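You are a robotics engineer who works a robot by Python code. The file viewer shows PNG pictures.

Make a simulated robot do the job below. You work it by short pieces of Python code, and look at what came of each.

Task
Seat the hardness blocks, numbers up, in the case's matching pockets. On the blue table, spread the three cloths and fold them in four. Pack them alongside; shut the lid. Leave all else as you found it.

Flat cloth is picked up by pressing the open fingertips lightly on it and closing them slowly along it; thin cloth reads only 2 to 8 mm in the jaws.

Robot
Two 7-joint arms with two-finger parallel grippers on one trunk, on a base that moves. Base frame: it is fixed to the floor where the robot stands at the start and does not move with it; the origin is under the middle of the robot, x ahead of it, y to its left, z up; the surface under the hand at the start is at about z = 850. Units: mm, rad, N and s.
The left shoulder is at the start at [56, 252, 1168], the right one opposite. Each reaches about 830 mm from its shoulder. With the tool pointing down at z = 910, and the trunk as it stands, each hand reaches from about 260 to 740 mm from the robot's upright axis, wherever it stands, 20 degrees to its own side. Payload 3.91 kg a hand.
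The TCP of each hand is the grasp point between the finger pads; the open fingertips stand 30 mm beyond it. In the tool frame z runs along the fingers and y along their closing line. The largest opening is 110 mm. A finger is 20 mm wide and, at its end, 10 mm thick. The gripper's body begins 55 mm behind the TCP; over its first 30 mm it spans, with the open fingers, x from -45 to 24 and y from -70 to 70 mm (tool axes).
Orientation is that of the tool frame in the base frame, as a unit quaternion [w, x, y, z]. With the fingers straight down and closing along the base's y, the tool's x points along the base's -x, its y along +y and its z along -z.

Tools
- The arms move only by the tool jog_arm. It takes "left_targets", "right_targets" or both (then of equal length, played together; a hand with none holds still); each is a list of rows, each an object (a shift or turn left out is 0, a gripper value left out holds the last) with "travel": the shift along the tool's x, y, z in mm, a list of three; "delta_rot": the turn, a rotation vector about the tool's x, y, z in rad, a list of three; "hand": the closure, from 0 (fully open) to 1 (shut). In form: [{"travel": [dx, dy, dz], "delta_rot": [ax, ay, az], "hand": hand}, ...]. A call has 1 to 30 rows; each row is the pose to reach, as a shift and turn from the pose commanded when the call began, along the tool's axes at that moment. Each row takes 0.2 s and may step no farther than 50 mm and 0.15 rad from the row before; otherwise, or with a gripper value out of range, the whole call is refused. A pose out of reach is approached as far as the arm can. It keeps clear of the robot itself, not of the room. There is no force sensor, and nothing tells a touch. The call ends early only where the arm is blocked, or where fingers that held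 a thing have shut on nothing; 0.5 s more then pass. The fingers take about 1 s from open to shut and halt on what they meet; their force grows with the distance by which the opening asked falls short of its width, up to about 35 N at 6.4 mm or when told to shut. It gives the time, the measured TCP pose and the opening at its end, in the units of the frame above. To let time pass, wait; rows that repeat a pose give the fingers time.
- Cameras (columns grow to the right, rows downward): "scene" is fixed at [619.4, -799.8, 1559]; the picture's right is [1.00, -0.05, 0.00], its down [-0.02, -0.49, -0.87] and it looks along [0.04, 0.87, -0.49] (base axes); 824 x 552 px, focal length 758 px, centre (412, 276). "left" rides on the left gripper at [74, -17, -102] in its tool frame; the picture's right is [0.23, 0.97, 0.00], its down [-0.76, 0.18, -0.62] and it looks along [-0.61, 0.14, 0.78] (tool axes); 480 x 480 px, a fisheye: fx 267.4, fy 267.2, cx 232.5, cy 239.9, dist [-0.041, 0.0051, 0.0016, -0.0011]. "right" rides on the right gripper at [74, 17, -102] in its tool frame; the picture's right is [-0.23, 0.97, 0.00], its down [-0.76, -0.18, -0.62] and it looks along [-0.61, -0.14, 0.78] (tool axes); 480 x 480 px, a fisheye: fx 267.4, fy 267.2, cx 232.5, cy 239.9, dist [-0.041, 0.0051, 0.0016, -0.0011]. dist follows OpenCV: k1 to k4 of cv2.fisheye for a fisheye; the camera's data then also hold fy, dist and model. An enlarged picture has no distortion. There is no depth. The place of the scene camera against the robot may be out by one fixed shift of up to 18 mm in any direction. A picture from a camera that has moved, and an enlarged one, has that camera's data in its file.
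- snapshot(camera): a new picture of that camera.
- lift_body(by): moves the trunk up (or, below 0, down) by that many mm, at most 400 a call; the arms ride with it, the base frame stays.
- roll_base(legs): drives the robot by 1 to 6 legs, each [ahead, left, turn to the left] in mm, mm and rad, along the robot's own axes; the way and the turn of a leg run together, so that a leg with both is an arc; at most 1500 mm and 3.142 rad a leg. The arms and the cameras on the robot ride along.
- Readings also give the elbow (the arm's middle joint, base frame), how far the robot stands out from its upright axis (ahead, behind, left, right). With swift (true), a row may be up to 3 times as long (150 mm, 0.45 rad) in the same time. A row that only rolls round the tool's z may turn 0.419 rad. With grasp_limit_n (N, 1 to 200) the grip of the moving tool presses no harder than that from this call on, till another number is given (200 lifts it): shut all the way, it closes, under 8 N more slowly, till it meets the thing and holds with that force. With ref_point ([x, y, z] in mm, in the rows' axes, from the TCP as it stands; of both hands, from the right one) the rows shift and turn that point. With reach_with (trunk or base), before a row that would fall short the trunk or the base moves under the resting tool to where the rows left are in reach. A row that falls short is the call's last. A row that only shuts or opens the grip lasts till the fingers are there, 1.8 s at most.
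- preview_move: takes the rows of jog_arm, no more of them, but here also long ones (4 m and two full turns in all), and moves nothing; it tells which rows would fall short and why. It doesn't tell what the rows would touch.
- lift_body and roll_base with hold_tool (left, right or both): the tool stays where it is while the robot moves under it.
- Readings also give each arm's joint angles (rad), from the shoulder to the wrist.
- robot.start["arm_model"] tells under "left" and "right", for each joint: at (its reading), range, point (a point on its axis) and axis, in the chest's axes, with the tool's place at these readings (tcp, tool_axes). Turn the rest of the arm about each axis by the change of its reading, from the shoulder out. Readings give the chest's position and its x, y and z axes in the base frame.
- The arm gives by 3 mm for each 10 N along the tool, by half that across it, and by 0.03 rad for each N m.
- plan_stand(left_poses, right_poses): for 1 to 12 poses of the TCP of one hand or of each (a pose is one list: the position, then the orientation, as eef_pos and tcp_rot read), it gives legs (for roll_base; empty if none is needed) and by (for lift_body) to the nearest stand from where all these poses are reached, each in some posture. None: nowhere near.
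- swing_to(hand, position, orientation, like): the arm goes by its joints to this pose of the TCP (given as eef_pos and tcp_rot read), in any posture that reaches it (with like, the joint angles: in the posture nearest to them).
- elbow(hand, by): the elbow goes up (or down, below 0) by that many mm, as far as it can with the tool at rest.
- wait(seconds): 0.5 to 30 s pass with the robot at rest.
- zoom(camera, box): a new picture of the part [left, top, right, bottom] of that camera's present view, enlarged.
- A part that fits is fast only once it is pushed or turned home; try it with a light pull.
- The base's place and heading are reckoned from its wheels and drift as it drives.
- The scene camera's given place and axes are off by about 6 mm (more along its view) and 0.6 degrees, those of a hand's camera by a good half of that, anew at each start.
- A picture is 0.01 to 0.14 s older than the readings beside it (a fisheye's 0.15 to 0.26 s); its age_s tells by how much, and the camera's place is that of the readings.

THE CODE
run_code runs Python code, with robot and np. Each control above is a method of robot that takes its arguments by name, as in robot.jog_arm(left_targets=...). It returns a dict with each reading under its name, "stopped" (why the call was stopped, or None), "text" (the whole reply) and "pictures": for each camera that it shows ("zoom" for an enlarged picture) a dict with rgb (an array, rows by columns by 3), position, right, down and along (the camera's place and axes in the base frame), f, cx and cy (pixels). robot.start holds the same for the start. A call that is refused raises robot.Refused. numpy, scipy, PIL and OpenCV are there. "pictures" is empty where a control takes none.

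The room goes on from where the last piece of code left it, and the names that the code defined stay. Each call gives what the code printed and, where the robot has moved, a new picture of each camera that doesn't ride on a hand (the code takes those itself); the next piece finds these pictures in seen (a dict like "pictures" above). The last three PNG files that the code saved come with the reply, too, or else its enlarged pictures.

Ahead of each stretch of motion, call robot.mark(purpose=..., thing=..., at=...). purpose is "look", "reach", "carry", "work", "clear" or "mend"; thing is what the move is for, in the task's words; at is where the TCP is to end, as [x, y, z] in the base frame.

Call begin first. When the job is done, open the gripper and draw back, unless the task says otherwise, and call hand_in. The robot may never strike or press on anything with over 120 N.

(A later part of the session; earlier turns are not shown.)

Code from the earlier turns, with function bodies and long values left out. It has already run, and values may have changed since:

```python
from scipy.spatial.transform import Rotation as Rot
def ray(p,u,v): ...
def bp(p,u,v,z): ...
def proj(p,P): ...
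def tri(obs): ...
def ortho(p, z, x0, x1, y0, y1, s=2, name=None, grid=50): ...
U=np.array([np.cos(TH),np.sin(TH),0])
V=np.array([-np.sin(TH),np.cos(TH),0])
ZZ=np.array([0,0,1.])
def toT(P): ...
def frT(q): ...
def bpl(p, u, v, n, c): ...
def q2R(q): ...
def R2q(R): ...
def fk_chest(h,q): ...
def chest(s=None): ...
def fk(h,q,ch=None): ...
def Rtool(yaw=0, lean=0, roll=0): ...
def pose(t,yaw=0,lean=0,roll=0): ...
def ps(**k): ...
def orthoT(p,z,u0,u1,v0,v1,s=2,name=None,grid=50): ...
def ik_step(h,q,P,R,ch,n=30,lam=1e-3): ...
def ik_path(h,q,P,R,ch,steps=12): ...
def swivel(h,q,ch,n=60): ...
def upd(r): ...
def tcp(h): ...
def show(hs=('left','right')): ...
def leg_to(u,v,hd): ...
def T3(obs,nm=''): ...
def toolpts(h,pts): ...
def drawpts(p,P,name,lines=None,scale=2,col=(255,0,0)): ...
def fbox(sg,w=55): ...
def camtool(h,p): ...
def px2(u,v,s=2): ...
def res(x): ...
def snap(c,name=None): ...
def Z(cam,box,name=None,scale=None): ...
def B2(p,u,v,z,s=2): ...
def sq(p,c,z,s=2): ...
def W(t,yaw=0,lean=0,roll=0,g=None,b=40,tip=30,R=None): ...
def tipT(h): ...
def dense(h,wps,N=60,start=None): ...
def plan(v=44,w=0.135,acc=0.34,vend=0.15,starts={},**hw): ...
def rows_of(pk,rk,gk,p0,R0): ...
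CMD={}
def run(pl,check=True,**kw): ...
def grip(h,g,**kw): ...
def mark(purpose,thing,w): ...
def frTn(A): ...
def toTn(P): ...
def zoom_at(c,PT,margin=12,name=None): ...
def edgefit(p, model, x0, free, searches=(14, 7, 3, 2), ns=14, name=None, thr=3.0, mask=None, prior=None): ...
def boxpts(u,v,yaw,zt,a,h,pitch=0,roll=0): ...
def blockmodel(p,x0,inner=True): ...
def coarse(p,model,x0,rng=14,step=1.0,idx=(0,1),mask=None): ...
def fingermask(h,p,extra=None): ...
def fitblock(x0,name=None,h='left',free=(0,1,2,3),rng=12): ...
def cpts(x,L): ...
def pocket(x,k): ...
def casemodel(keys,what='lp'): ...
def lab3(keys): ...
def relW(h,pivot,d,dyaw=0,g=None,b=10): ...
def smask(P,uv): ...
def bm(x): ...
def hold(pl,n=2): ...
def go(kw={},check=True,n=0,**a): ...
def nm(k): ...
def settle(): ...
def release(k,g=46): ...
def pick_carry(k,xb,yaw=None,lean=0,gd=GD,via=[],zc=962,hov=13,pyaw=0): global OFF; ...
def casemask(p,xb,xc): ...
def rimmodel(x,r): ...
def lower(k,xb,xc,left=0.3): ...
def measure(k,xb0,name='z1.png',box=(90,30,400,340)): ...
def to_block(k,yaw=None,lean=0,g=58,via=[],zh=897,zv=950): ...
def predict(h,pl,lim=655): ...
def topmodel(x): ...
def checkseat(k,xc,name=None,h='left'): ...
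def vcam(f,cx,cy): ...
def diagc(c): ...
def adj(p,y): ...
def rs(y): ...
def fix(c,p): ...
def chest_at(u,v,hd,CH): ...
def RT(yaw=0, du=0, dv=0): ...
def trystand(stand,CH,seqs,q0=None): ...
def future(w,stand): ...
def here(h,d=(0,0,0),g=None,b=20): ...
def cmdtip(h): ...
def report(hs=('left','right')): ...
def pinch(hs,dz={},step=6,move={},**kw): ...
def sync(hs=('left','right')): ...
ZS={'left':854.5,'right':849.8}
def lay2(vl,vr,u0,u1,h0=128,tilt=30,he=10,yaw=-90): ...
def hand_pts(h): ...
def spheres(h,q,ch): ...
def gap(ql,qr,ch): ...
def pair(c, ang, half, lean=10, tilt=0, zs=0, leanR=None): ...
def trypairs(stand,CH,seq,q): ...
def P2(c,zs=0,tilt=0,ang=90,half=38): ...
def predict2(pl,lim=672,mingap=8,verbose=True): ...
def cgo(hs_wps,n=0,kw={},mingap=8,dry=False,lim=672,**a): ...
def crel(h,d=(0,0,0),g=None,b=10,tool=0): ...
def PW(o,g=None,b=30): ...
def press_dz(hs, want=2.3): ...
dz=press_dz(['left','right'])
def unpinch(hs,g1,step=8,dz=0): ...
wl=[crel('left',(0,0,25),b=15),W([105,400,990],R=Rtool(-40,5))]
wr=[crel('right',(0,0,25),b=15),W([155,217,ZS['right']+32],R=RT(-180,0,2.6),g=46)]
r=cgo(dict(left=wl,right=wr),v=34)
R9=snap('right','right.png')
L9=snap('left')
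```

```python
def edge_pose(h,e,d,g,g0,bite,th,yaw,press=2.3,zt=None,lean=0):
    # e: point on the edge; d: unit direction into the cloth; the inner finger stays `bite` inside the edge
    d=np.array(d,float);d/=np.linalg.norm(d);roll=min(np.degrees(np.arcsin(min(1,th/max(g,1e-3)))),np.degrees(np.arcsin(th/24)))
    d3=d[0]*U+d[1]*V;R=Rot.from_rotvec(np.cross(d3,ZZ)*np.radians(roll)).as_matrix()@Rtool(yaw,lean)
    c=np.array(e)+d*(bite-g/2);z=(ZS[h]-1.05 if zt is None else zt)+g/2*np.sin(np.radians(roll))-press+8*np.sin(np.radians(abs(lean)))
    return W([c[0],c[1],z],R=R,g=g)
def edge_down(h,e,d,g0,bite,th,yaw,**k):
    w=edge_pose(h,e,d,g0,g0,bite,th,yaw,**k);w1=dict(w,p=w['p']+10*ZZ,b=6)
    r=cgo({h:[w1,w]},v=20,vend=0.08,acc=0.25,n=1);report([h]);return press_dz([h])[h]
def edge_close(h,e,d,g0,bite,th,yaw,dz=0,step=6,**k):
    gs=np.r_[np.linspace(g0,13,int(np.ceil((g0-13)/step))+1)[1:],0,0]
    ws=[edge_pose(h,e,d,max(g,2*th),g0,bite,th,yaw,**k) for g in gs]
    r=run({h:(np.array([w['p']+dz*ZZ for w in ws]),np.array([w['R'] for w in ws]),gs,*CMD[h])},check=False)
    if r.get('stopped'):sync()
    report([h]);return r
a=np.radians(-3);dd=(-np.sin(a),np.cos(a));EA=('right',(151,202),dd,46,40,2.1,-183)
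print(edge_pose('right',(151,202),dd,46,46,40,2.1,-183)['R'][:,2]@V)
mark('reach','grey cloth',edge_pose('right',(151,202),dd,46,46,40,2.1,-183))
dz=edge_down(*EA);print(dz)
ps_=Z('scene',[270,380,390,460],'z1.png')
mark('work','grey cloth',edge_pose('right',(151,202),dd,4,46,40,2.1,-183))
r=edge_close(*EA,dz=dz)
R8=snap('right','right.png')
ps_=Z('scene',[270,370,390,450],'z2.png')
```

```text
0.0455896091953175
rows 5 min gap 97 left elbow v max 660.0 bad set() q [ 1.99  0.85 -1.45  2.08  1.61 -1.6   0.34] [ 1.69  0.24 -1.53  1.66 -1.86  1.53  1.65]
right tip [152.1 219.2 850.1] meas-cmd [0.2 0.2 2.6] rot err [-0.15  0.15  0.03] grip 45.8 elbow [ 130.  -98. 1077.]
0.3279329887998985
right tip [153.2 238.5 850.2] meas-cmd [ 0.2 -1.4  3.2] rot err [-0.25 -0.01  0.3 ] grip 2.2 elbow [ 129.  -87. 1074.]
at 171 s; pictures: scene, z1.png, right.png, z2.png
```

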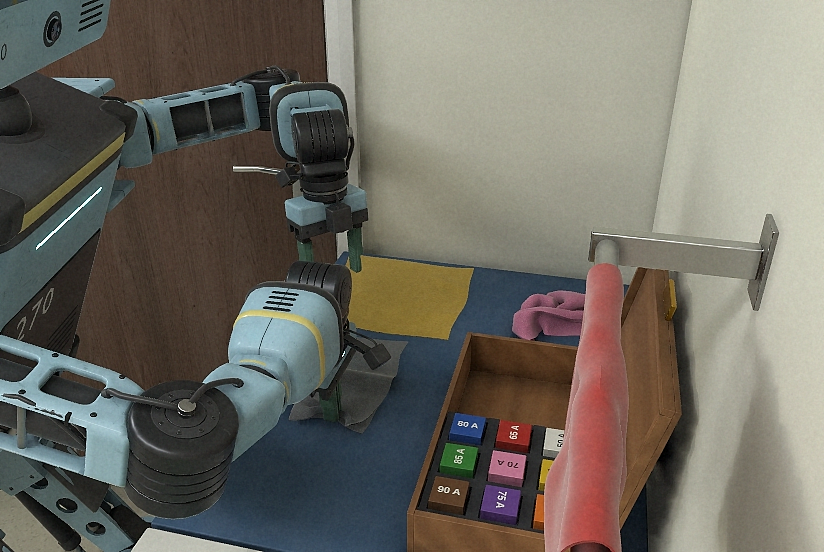

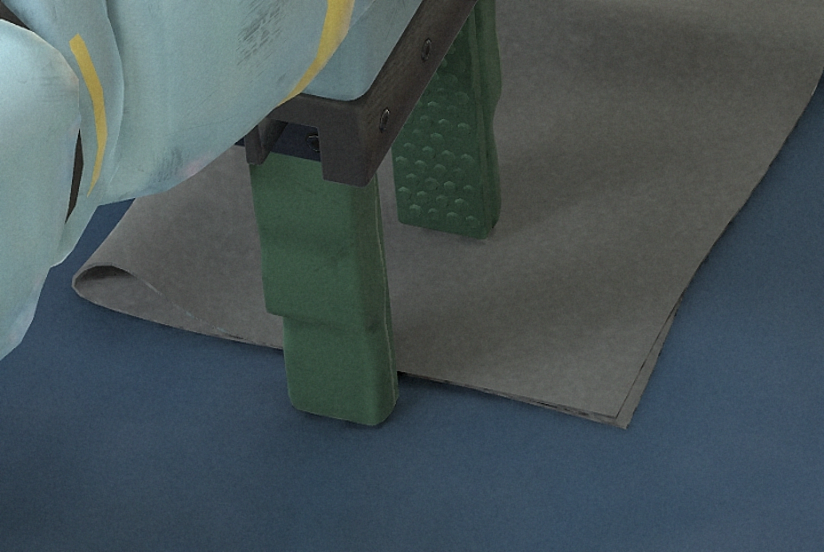

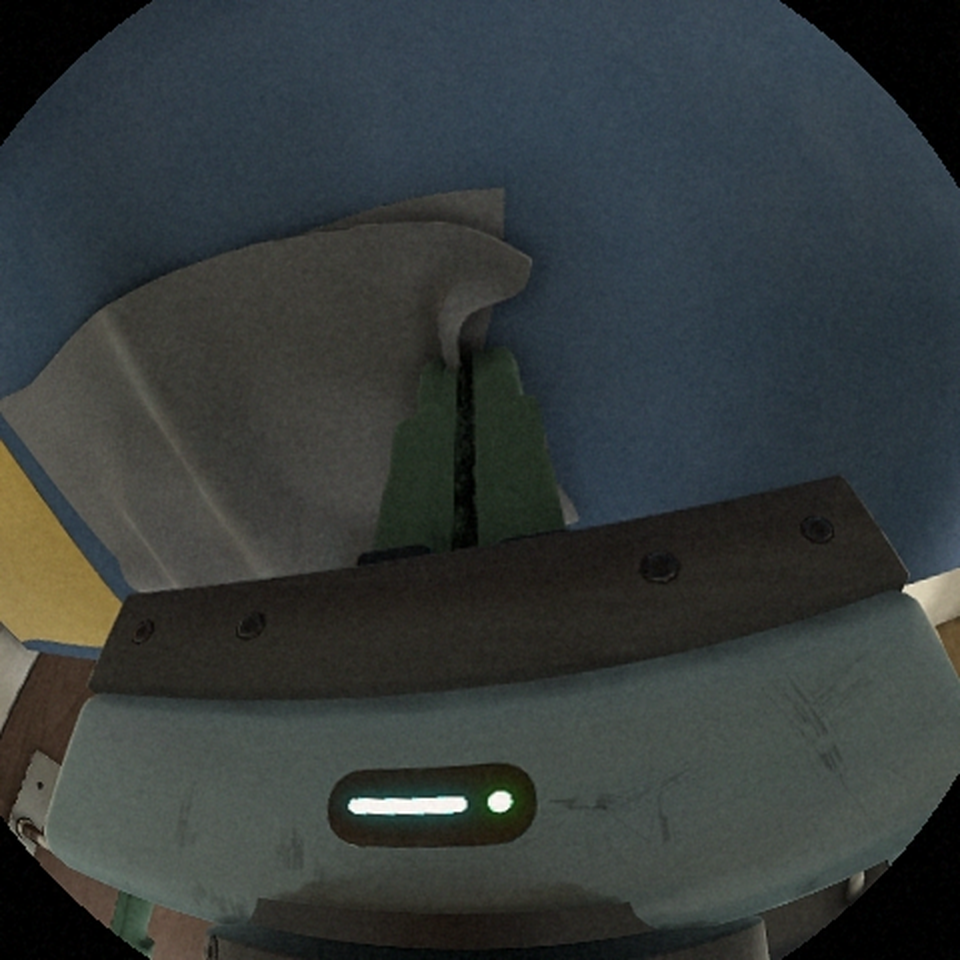

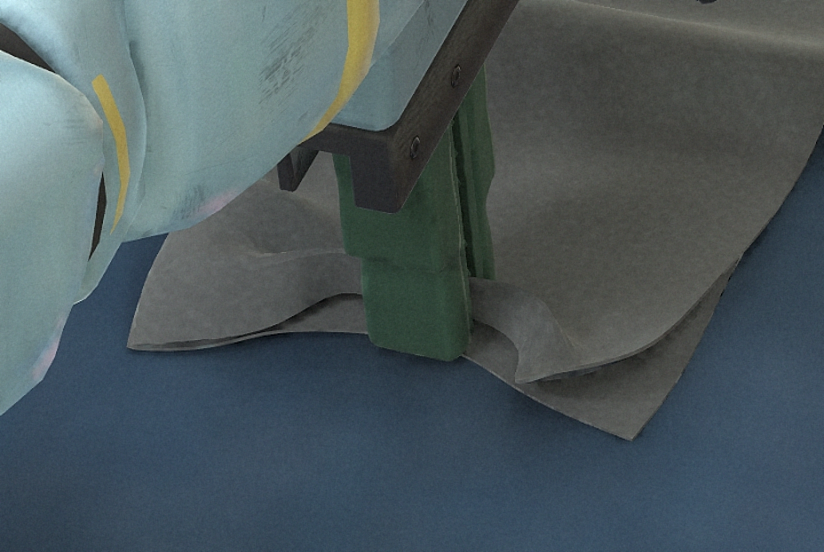

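```python
robot.mark(purpose='mend',thing='grey cloth',at=[float(x) for x in CMD['right'][0]])
gs=np.array([13.,18,24,24]);ws=[edge_pose('right',(151,202),dd,g,46,40,2.1,-183) for g in gs]
r=run({'right':(np.array([w['p']+dz*ZZ for w in ws]),np.array([w['R'] for w in ws]),gs,*CMD['right'])},check=False)
if r.get('stopped'):sync()
w=edge_pose('right',(151,202),dd,50,50,42,1.2,-183);w['p']=w['p']+24*ZZ
r=cgo(dict(right=[crel('right',(0,-2,12),b=5),w]),v=20);settle();report(['right'])
R9=snap('right','right.png');b=orthoT(R9,851,40,300,100,440,3,'o2.png',20)
ps_=Z('scene',[270,370,400,460],'z2.png')
```

```text
rows 4 min gap 92 left elbow v max 660.0 bad set() q [ 1.99  0.85 -1.45  2.08  1.61 -1.6   0.34] [ 1.73  0.23 -1.5   1.67 -1.82  1.58  1.66]
right tip [152.3 219.6 871.4] meas-cmd [0.4 0.6 0.4] rot err [0.3  0.29 0.03] grip 50.3 elbow [ 134.  -95. 1087.]
at 174 s; pictures: scene, right.png, o2.png, z2.png
```

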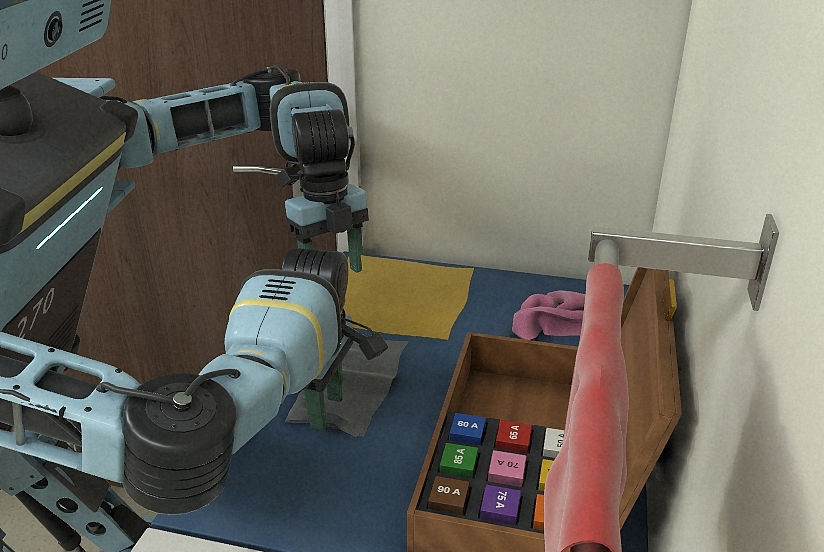

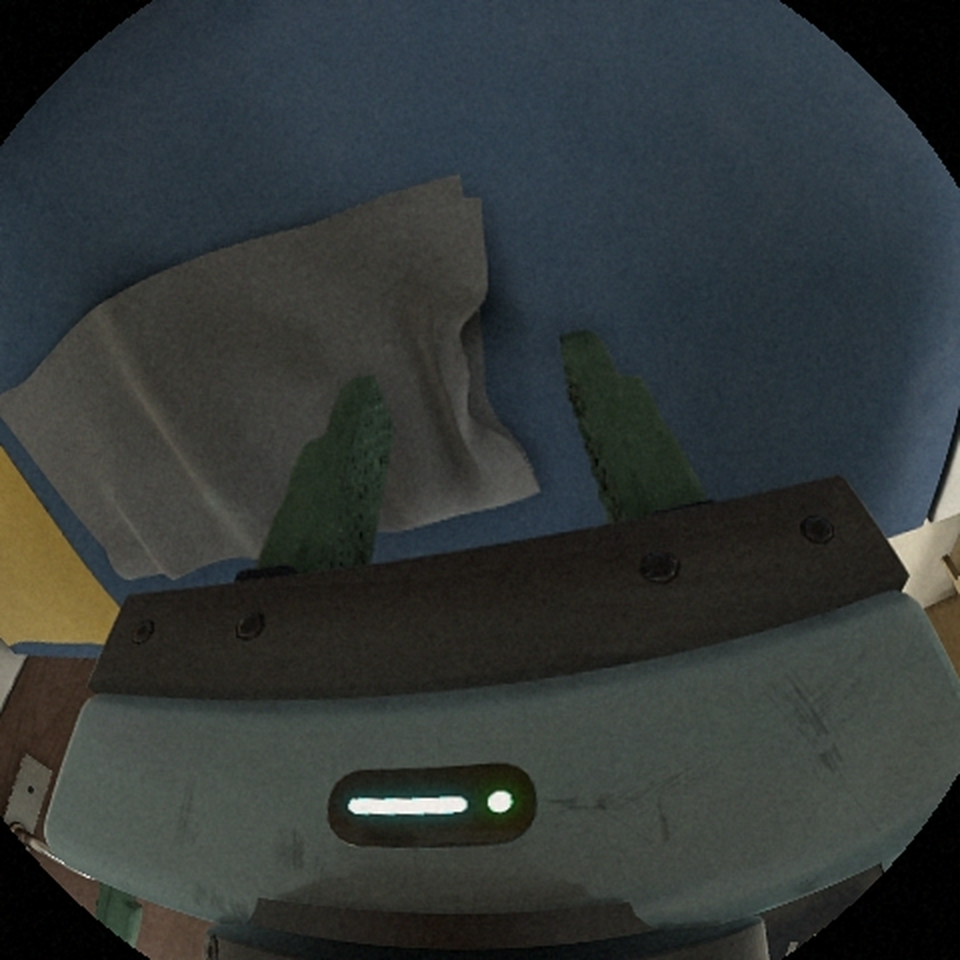

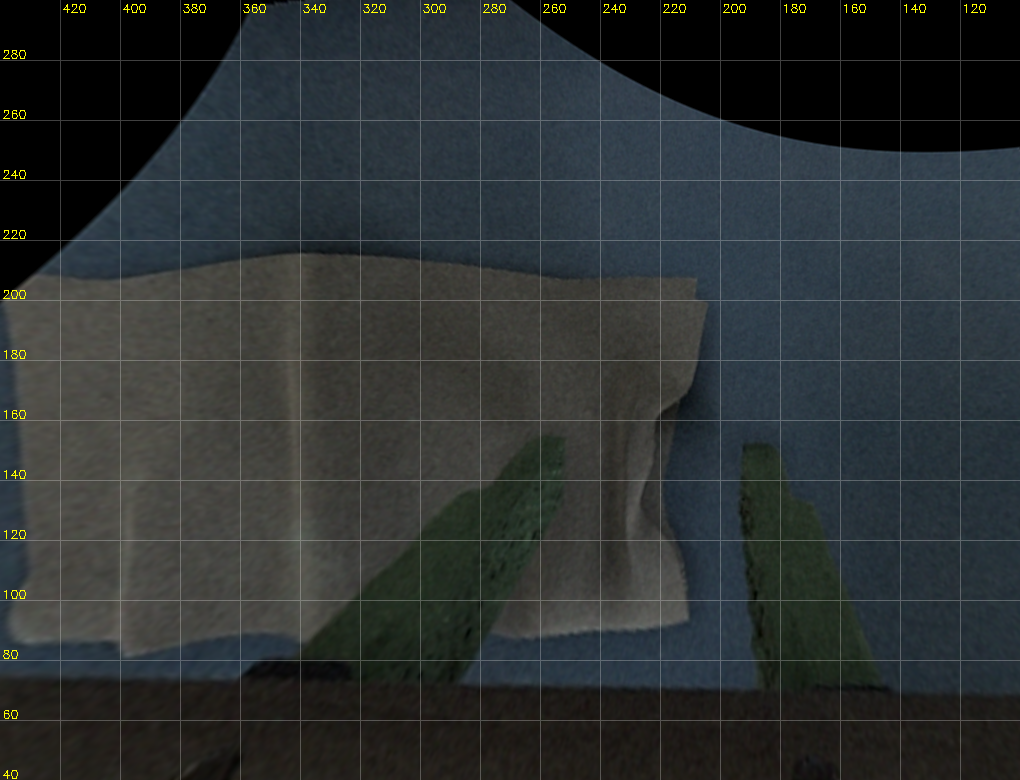

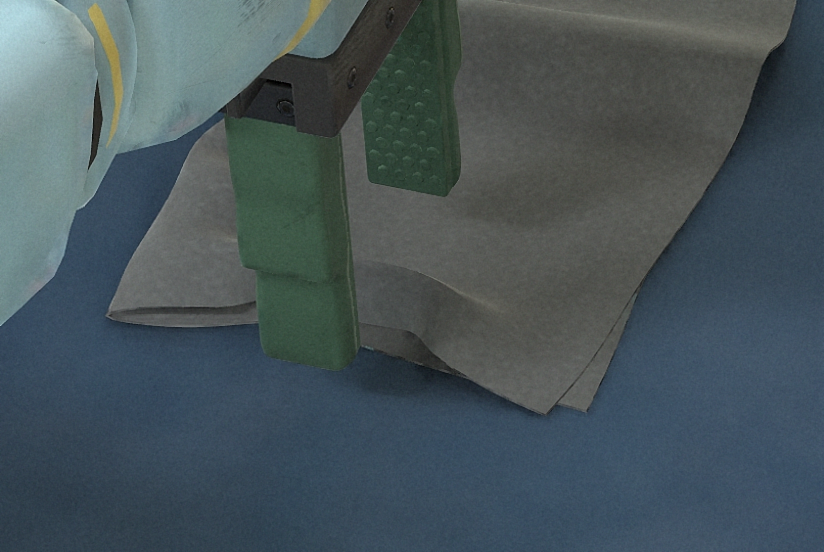

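```python
EA=('right',(150,218),dd,50,42,1.0,-183)
mark('mend','grey cloth',edge_pose('right',(150,218),dd,50,50,42,1.0,-183))
w=edge_pose('right',(150,218),dd,50,50,42,1.0,-183,press=4.5);w1=dict(w,p=w['p']+13*ZZ,b=4)
r=cgo({'right':[w1,w]},v=12,vend=0.1,acc=0.25,n=2);report(['right'])
ps_=Z('scene',[290,375,370,435],'z1.png')
p1=Z('right',[150,150,230,230],'z2.png');p2=Z('right',[250,130,330,210],'z3.png')
```

```text
rows 6 min gap 78 left elbow v max 660.0 bad set() q [ 1.99  0.85 -1.45  2.08  1.61 -1.6   0.34] [ 1.69  0.18 -1.53  1.59 -1.86  1.55  1.65]
right tip [151.4 235.5 849.5] meas-cmd [0.5 0.5 4.8] rot err [ 0.11 -0.11  0.04] grip 50.2 elbow [ 129.  -77. 1077.]
at 175 s; pictures: scene, z1.png, z2.png, z3.png
```

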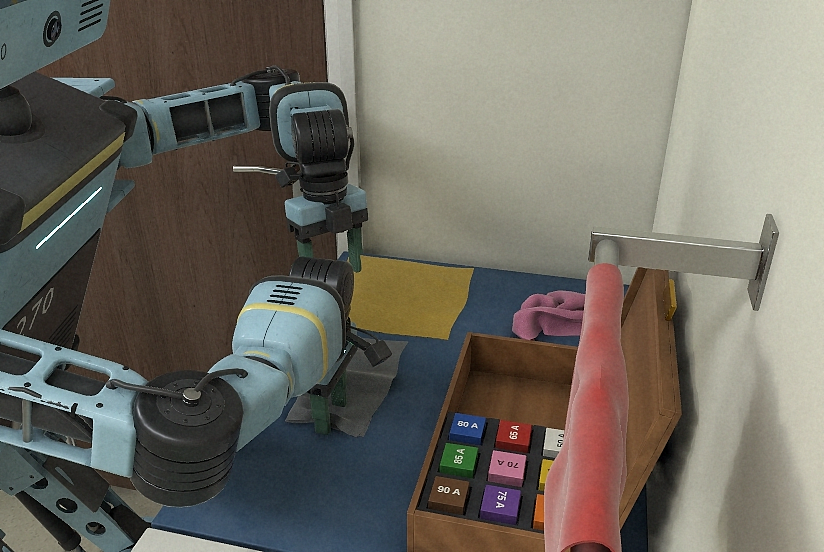

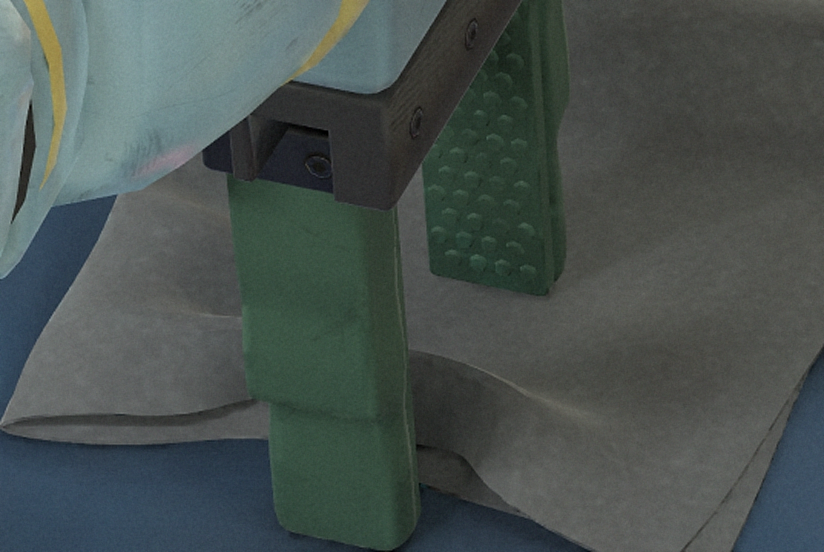

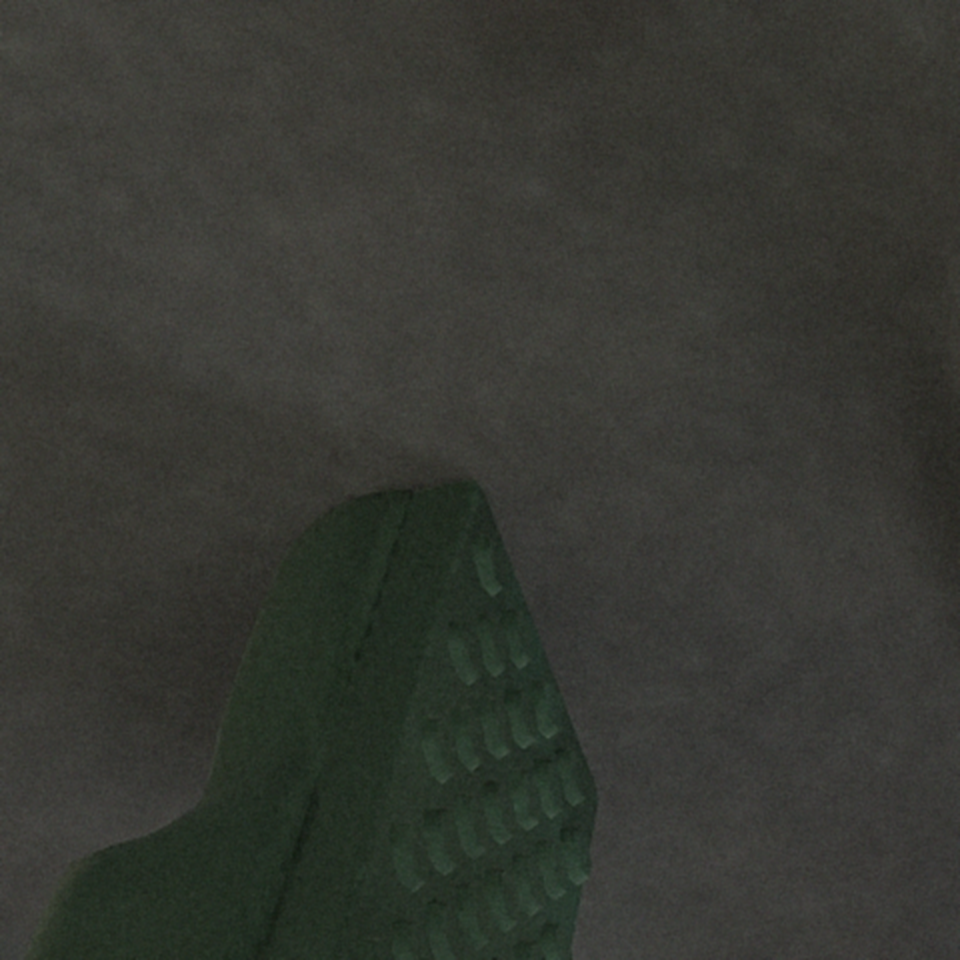

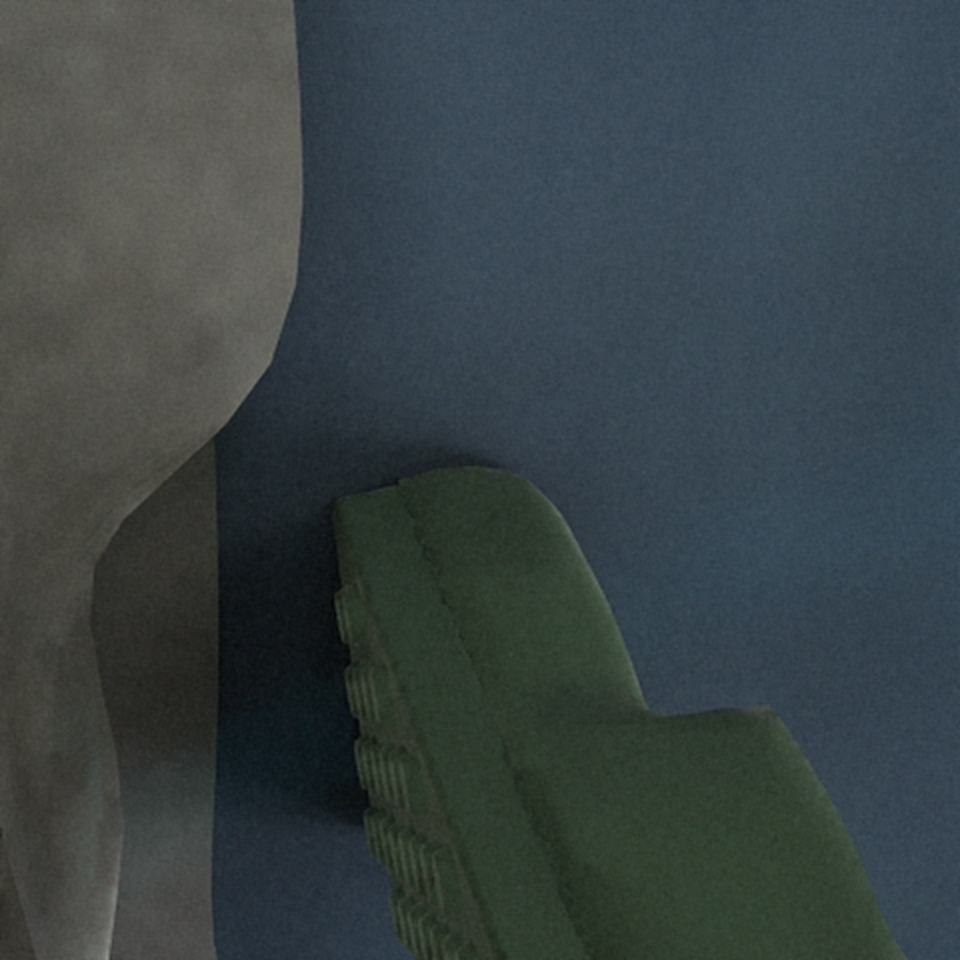

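```python
def sweep(h,e,d,g0,bite,th,yaw,gs,dz=0,**k):
    gs=np.array(gs,float);ws=[edge_pose(h,e,d,max(g,4),g0,bite,th,yaw,**k) for g in gs]
    r=run({h:(np.array([w['p']+dz*ZZ for w in ws]),np.array([w['R'] for w in ws]),gs,*CMD[h])},check=False)
    if r.get('stopped'):sync()
    report([h]);return r
EA=('right',(150,218),dd,50,42,0.8,-183)
r=sweep(*EA,gs=[46,42,38,34,30,26,26,26],press=4.5)
ps_=Z('scene',[290,370,370,430],'z1.png')
p1=Z('right',[170,110,310,250],'z2.png')
```

```text
right tip [151.8 246.3 849.2] meas-cmd [ 0.3 -0.7  4.6] rot err [0.03 0.27 0.03] grip 24.2 elbow [ 128.  -67. 1076.]
at 177 s; pictures: scene, z1.png, z2.png
```

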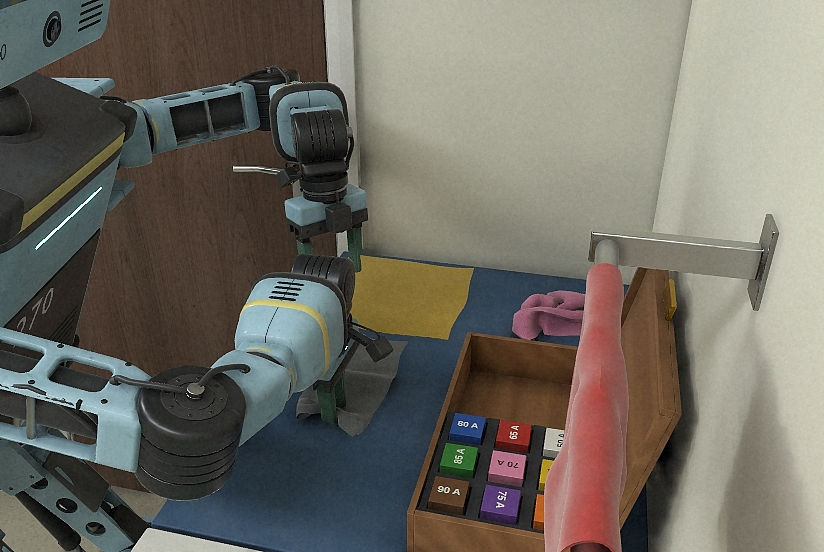

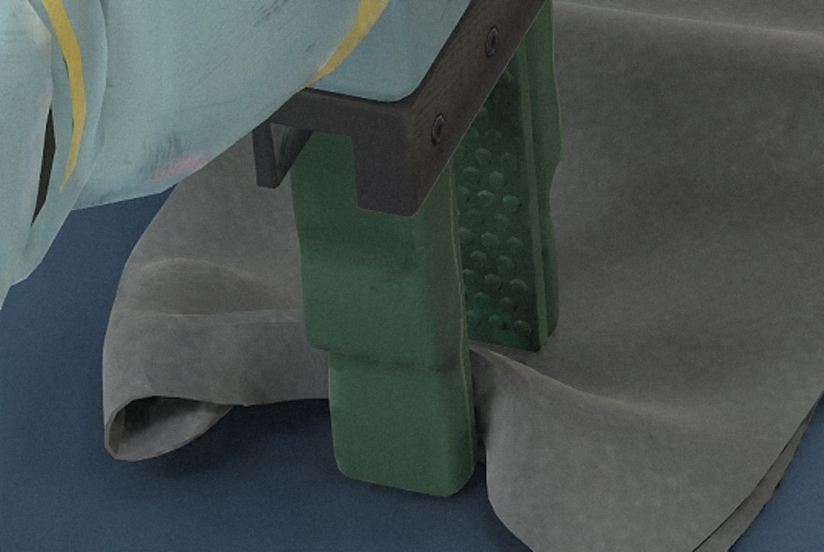

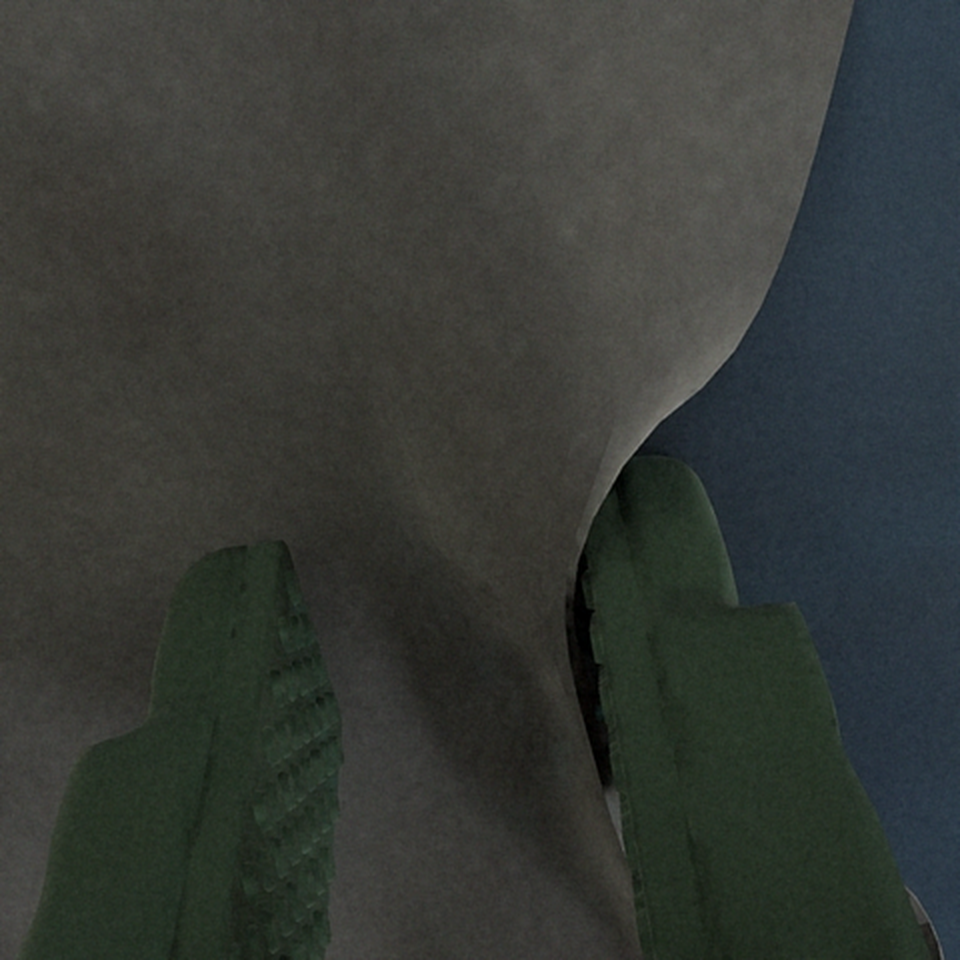

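```python
r=sweep(*EA,gs=[19,13,0,0],press=4.0)
ps_=Z('scene',[275,360,385,445],'z1.png')
R9=snap('right','right.png')
```

```text
right tip [152.7 256.2 849.8] meas-cmd [ 0.6 -1.7  5. ] rot err [-0.    0.25  0.16] grip 7.1 elbow [ 126.  -58. 1077.]
at 178 s; pictures: scene, z1.png, right.png
```

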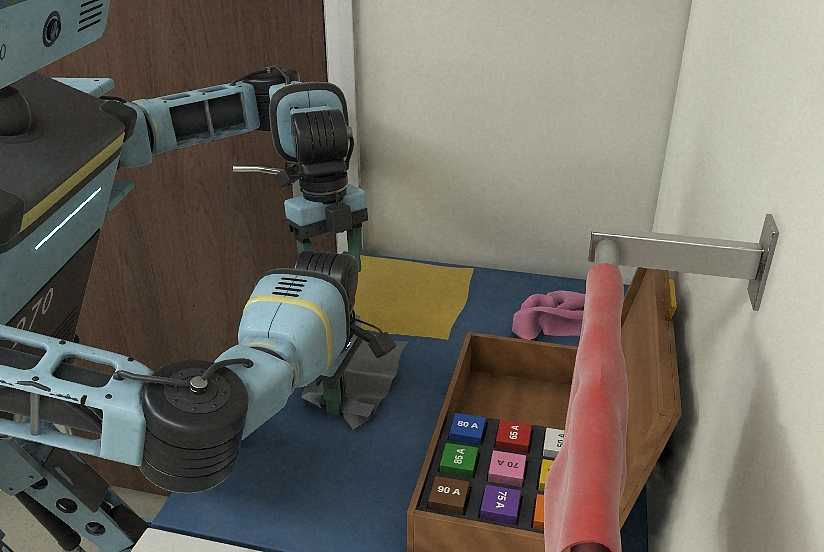

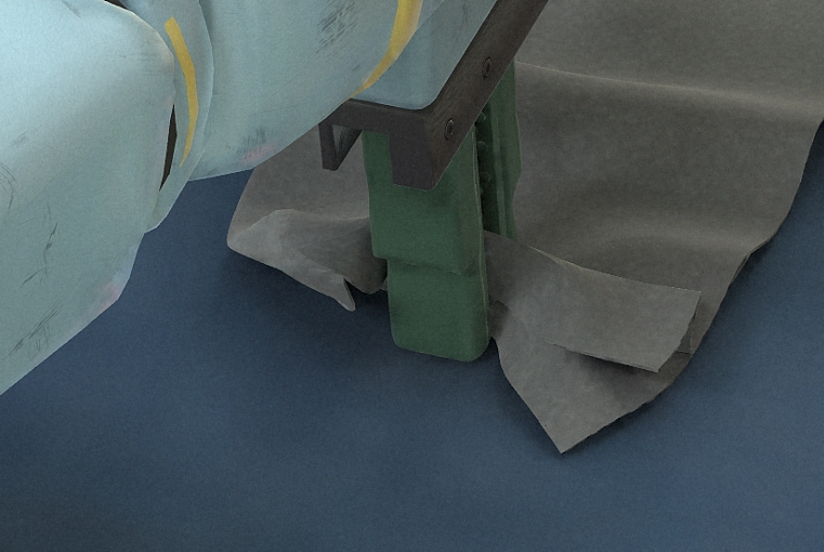

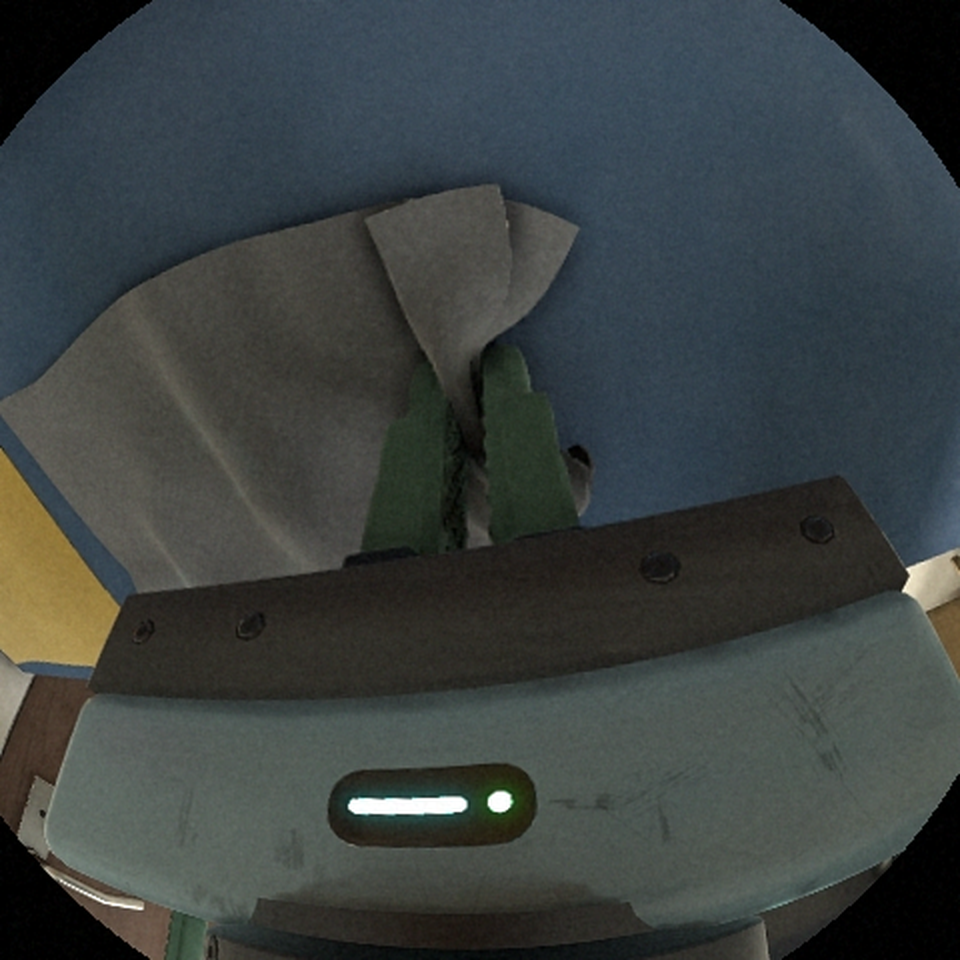

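```python
z0=ZS['right'];Rr=RT(-180)
wr=[crel('right',(-2,-8,16),b=10),W([85,140,z0+22],R=RT(-172),b=60),W([76,-28,z0+68],R=Rr)]
mark('work','grey cloth',wr[-1])
r=cgo(dict(right=wr),v=26);settle();report(['right'])
R9=snap('right','right.png');L9=snap('left','left.png')
ps_=Z('scene',[100,380,400,552],'z1.png')
```

```text
rows 15 min gap 65 left elbow v max 659.0 bad set() q [ 1.99  0.85 -1.45  2.08  1.61 -1.6   0.34] [ 1.75  1.02 -1.44  2.43 -1.7   1.62  1.58]
right tip [ 75.2 -27.5 916.9] meas-cmd [-0.8  0.5 -0.9] rot err [ 0.21 -0.15 -0.09] grip 2.8 elbow [  49. -335. 1127.]
at 182 s; pictures: scene, right.png, left.png, z1.png
```

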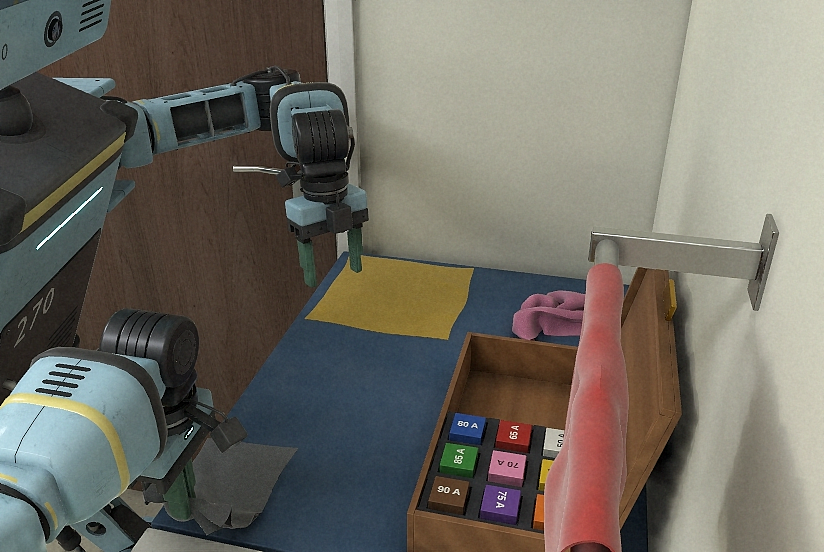

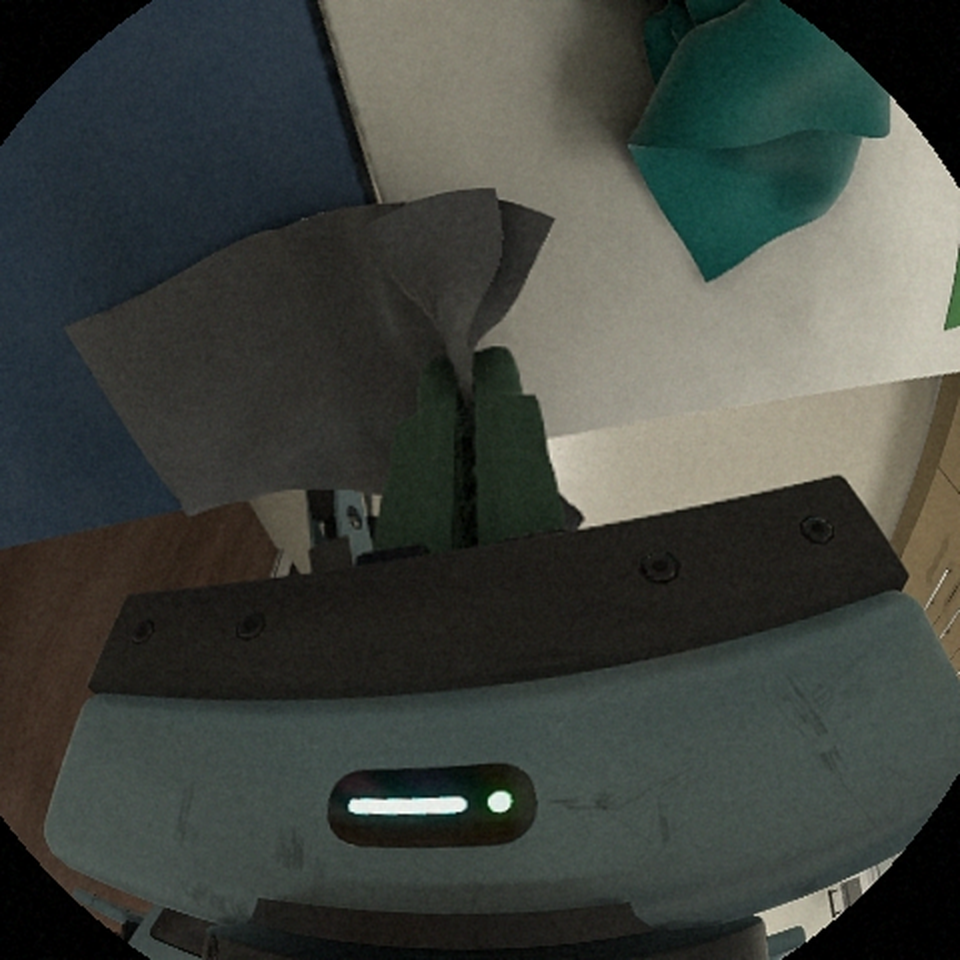

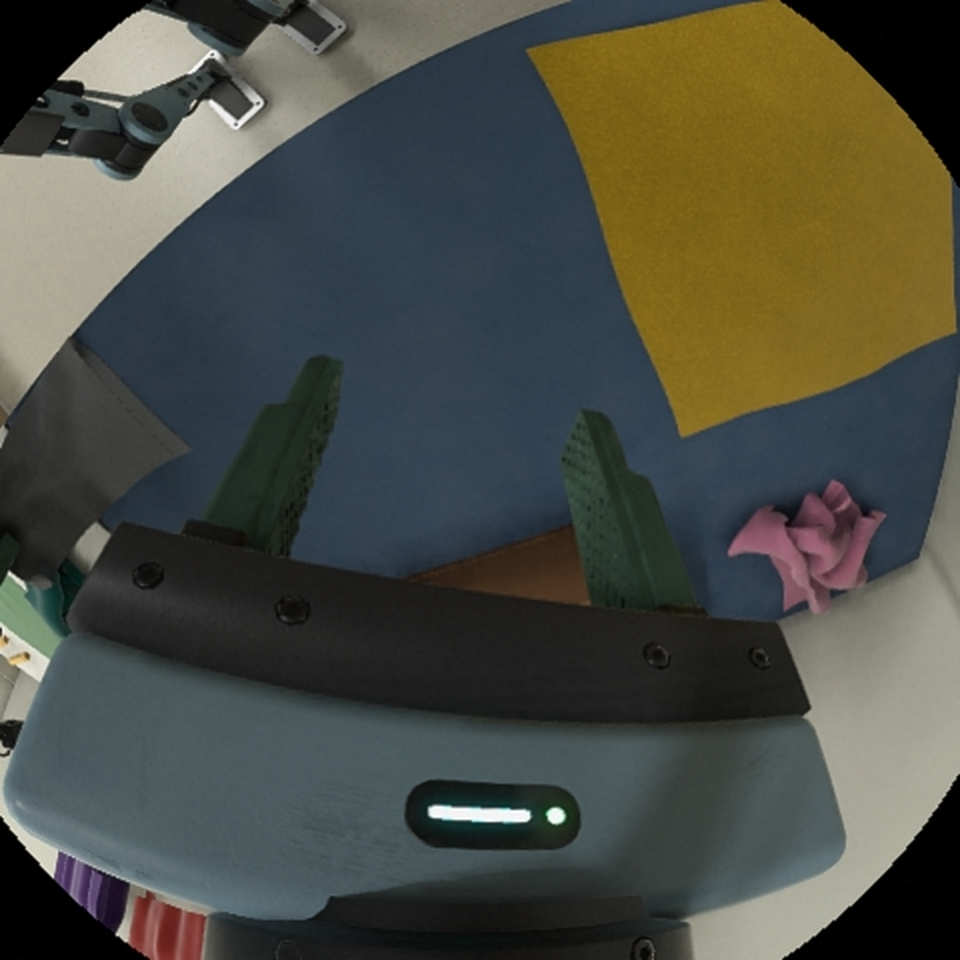

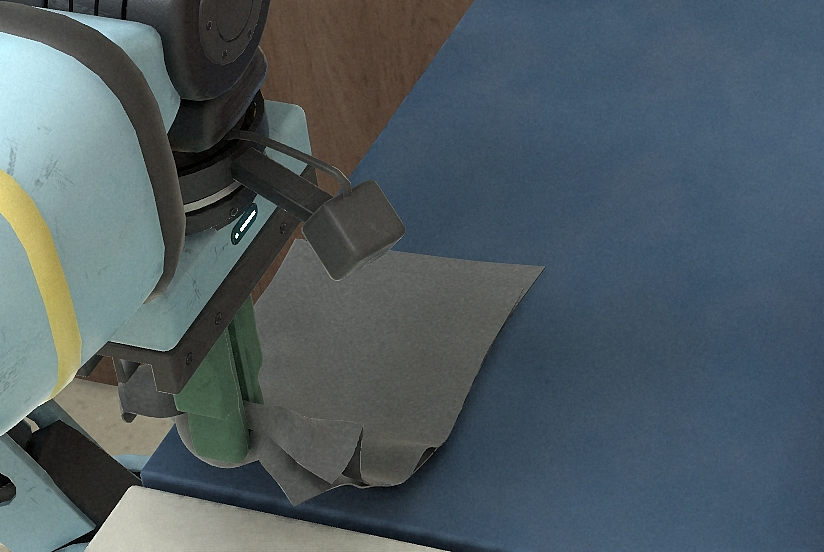

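```python
print(B2(R9,65,326,851),B2(R9,189,516,853),B2(R9,300,490,855),B2(R9,260,232,853))
print(toT(bp(ps_,545,267,853)),toT(bp(ps_,293,239,853)))
print('wings',T3([(R9,*px2(554,219)),(ps_,296,505)]),T3([(R9,*px2(495,188)),(ps_,339,484)]))
b=orthoT(R9,851,-40,220,-80,260,3,'o2.png',20)
p1=Z('right',[20,70,320,290],'z2.png')
```

```text
[127.42 160.44 851.  ] [  2.64 147.62 853.  ] [  6.92  72.34 855.  ] [127.48  41.98 853.  ]
[130.98 168.89 853.  ] [  2.74 155.4  853.  ]
 [121.7 -54.9 927.2] [2.6 2.6]
 [132.3 -42.9 928.1] [3.8 3.8]
wings [121.68 -54.93 927.2 ] [132.32 -42.89 928.1 ]
at 182 s; pictures: o2.png, z2.png
```

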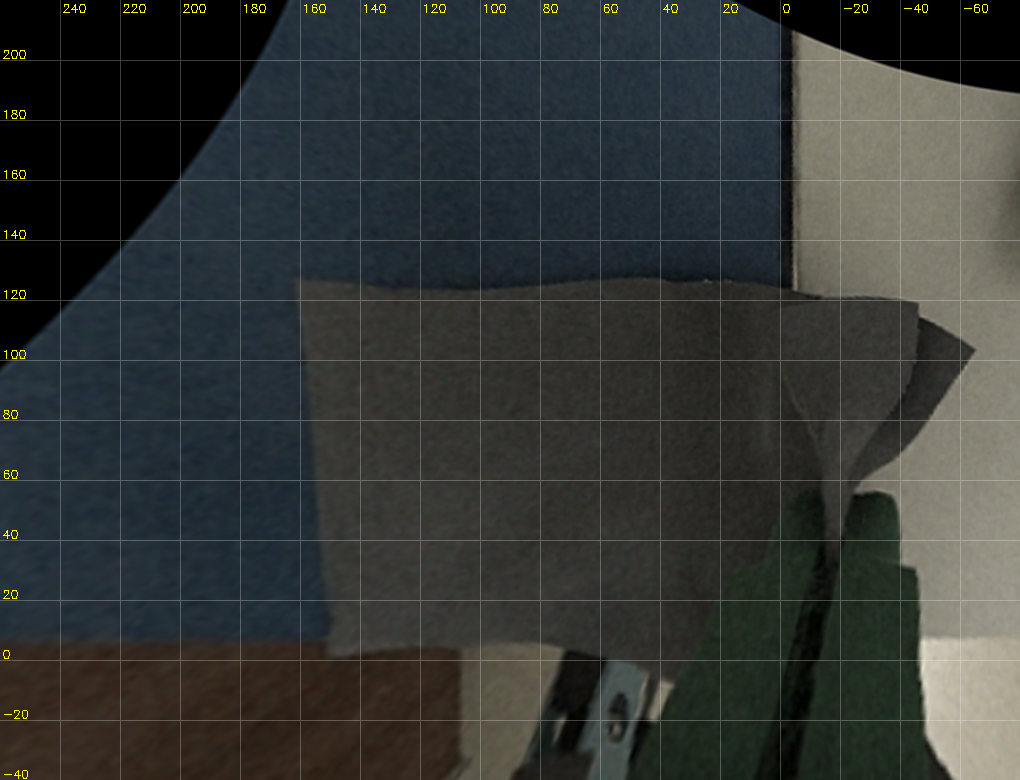

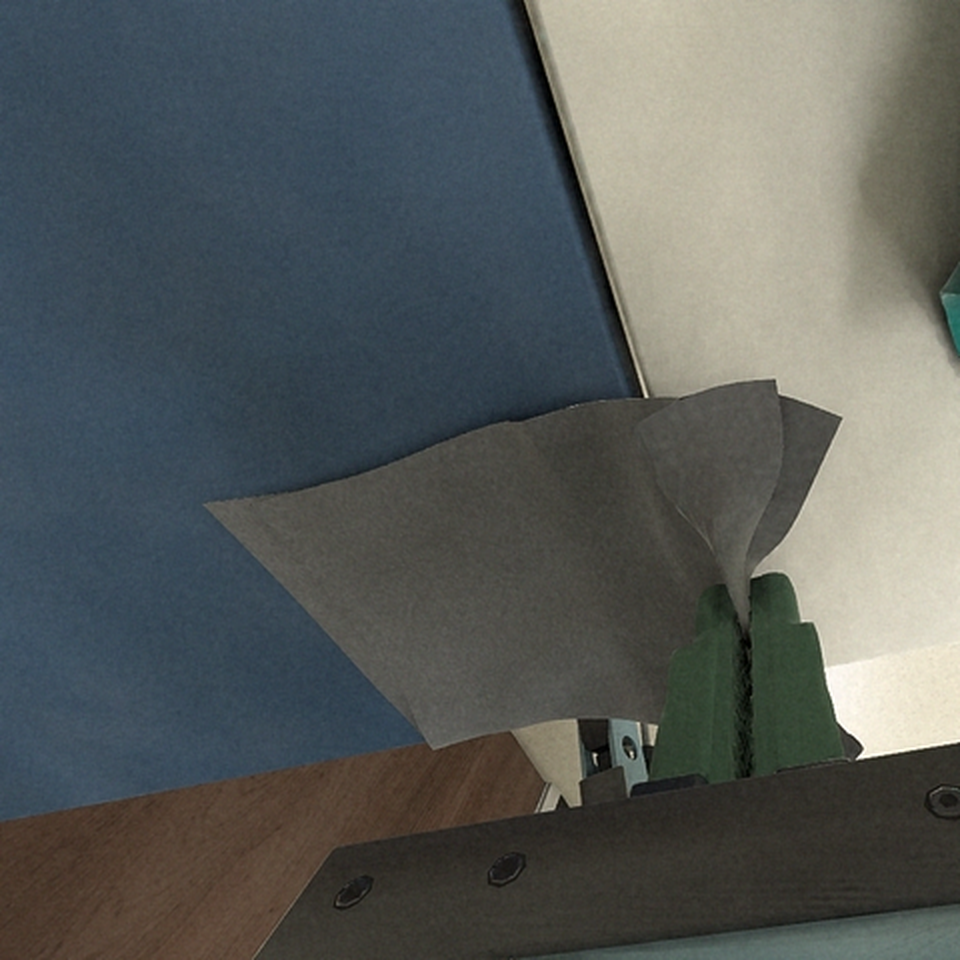

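```python
wr=[W([72,25,z0+76],R=RT(-180,0,-10),b=40),W([68,82,z0+56],R=RT(-181,0,-24),b=30),W([67,118,z0+15],R=RT(-182,0,-32))]
mark('work','grey cloth',wr[-1])
r=cgo(dict(right=wr),v=20);settle();report(['right'])
R9=snap('right','right.png');p2=Z('left',[0,140,130,310],'z2.png')
ps_=Z('scene',[140,400,340,552],'z1.png')
```

```text
rows 12 min gap 56 left elbow v max 660.0 bad {('right', 6)} q [ 1.99  0.85 -1.45  2.08  1.61 -1.6   0.34] [ 1.76  0.14 -1.71  1.81 -1.64  1.99  1.94]
right tip [ 66.5 118.4 864.3] meas-cmd [-0.5  0.4 -0.5] rot err [0.05 0.06 0.18] grip 2.8 elbow [ 137.  -45. 1162.]
at 185 s; pictures: scene, right.png, z2.png, z1.png
```

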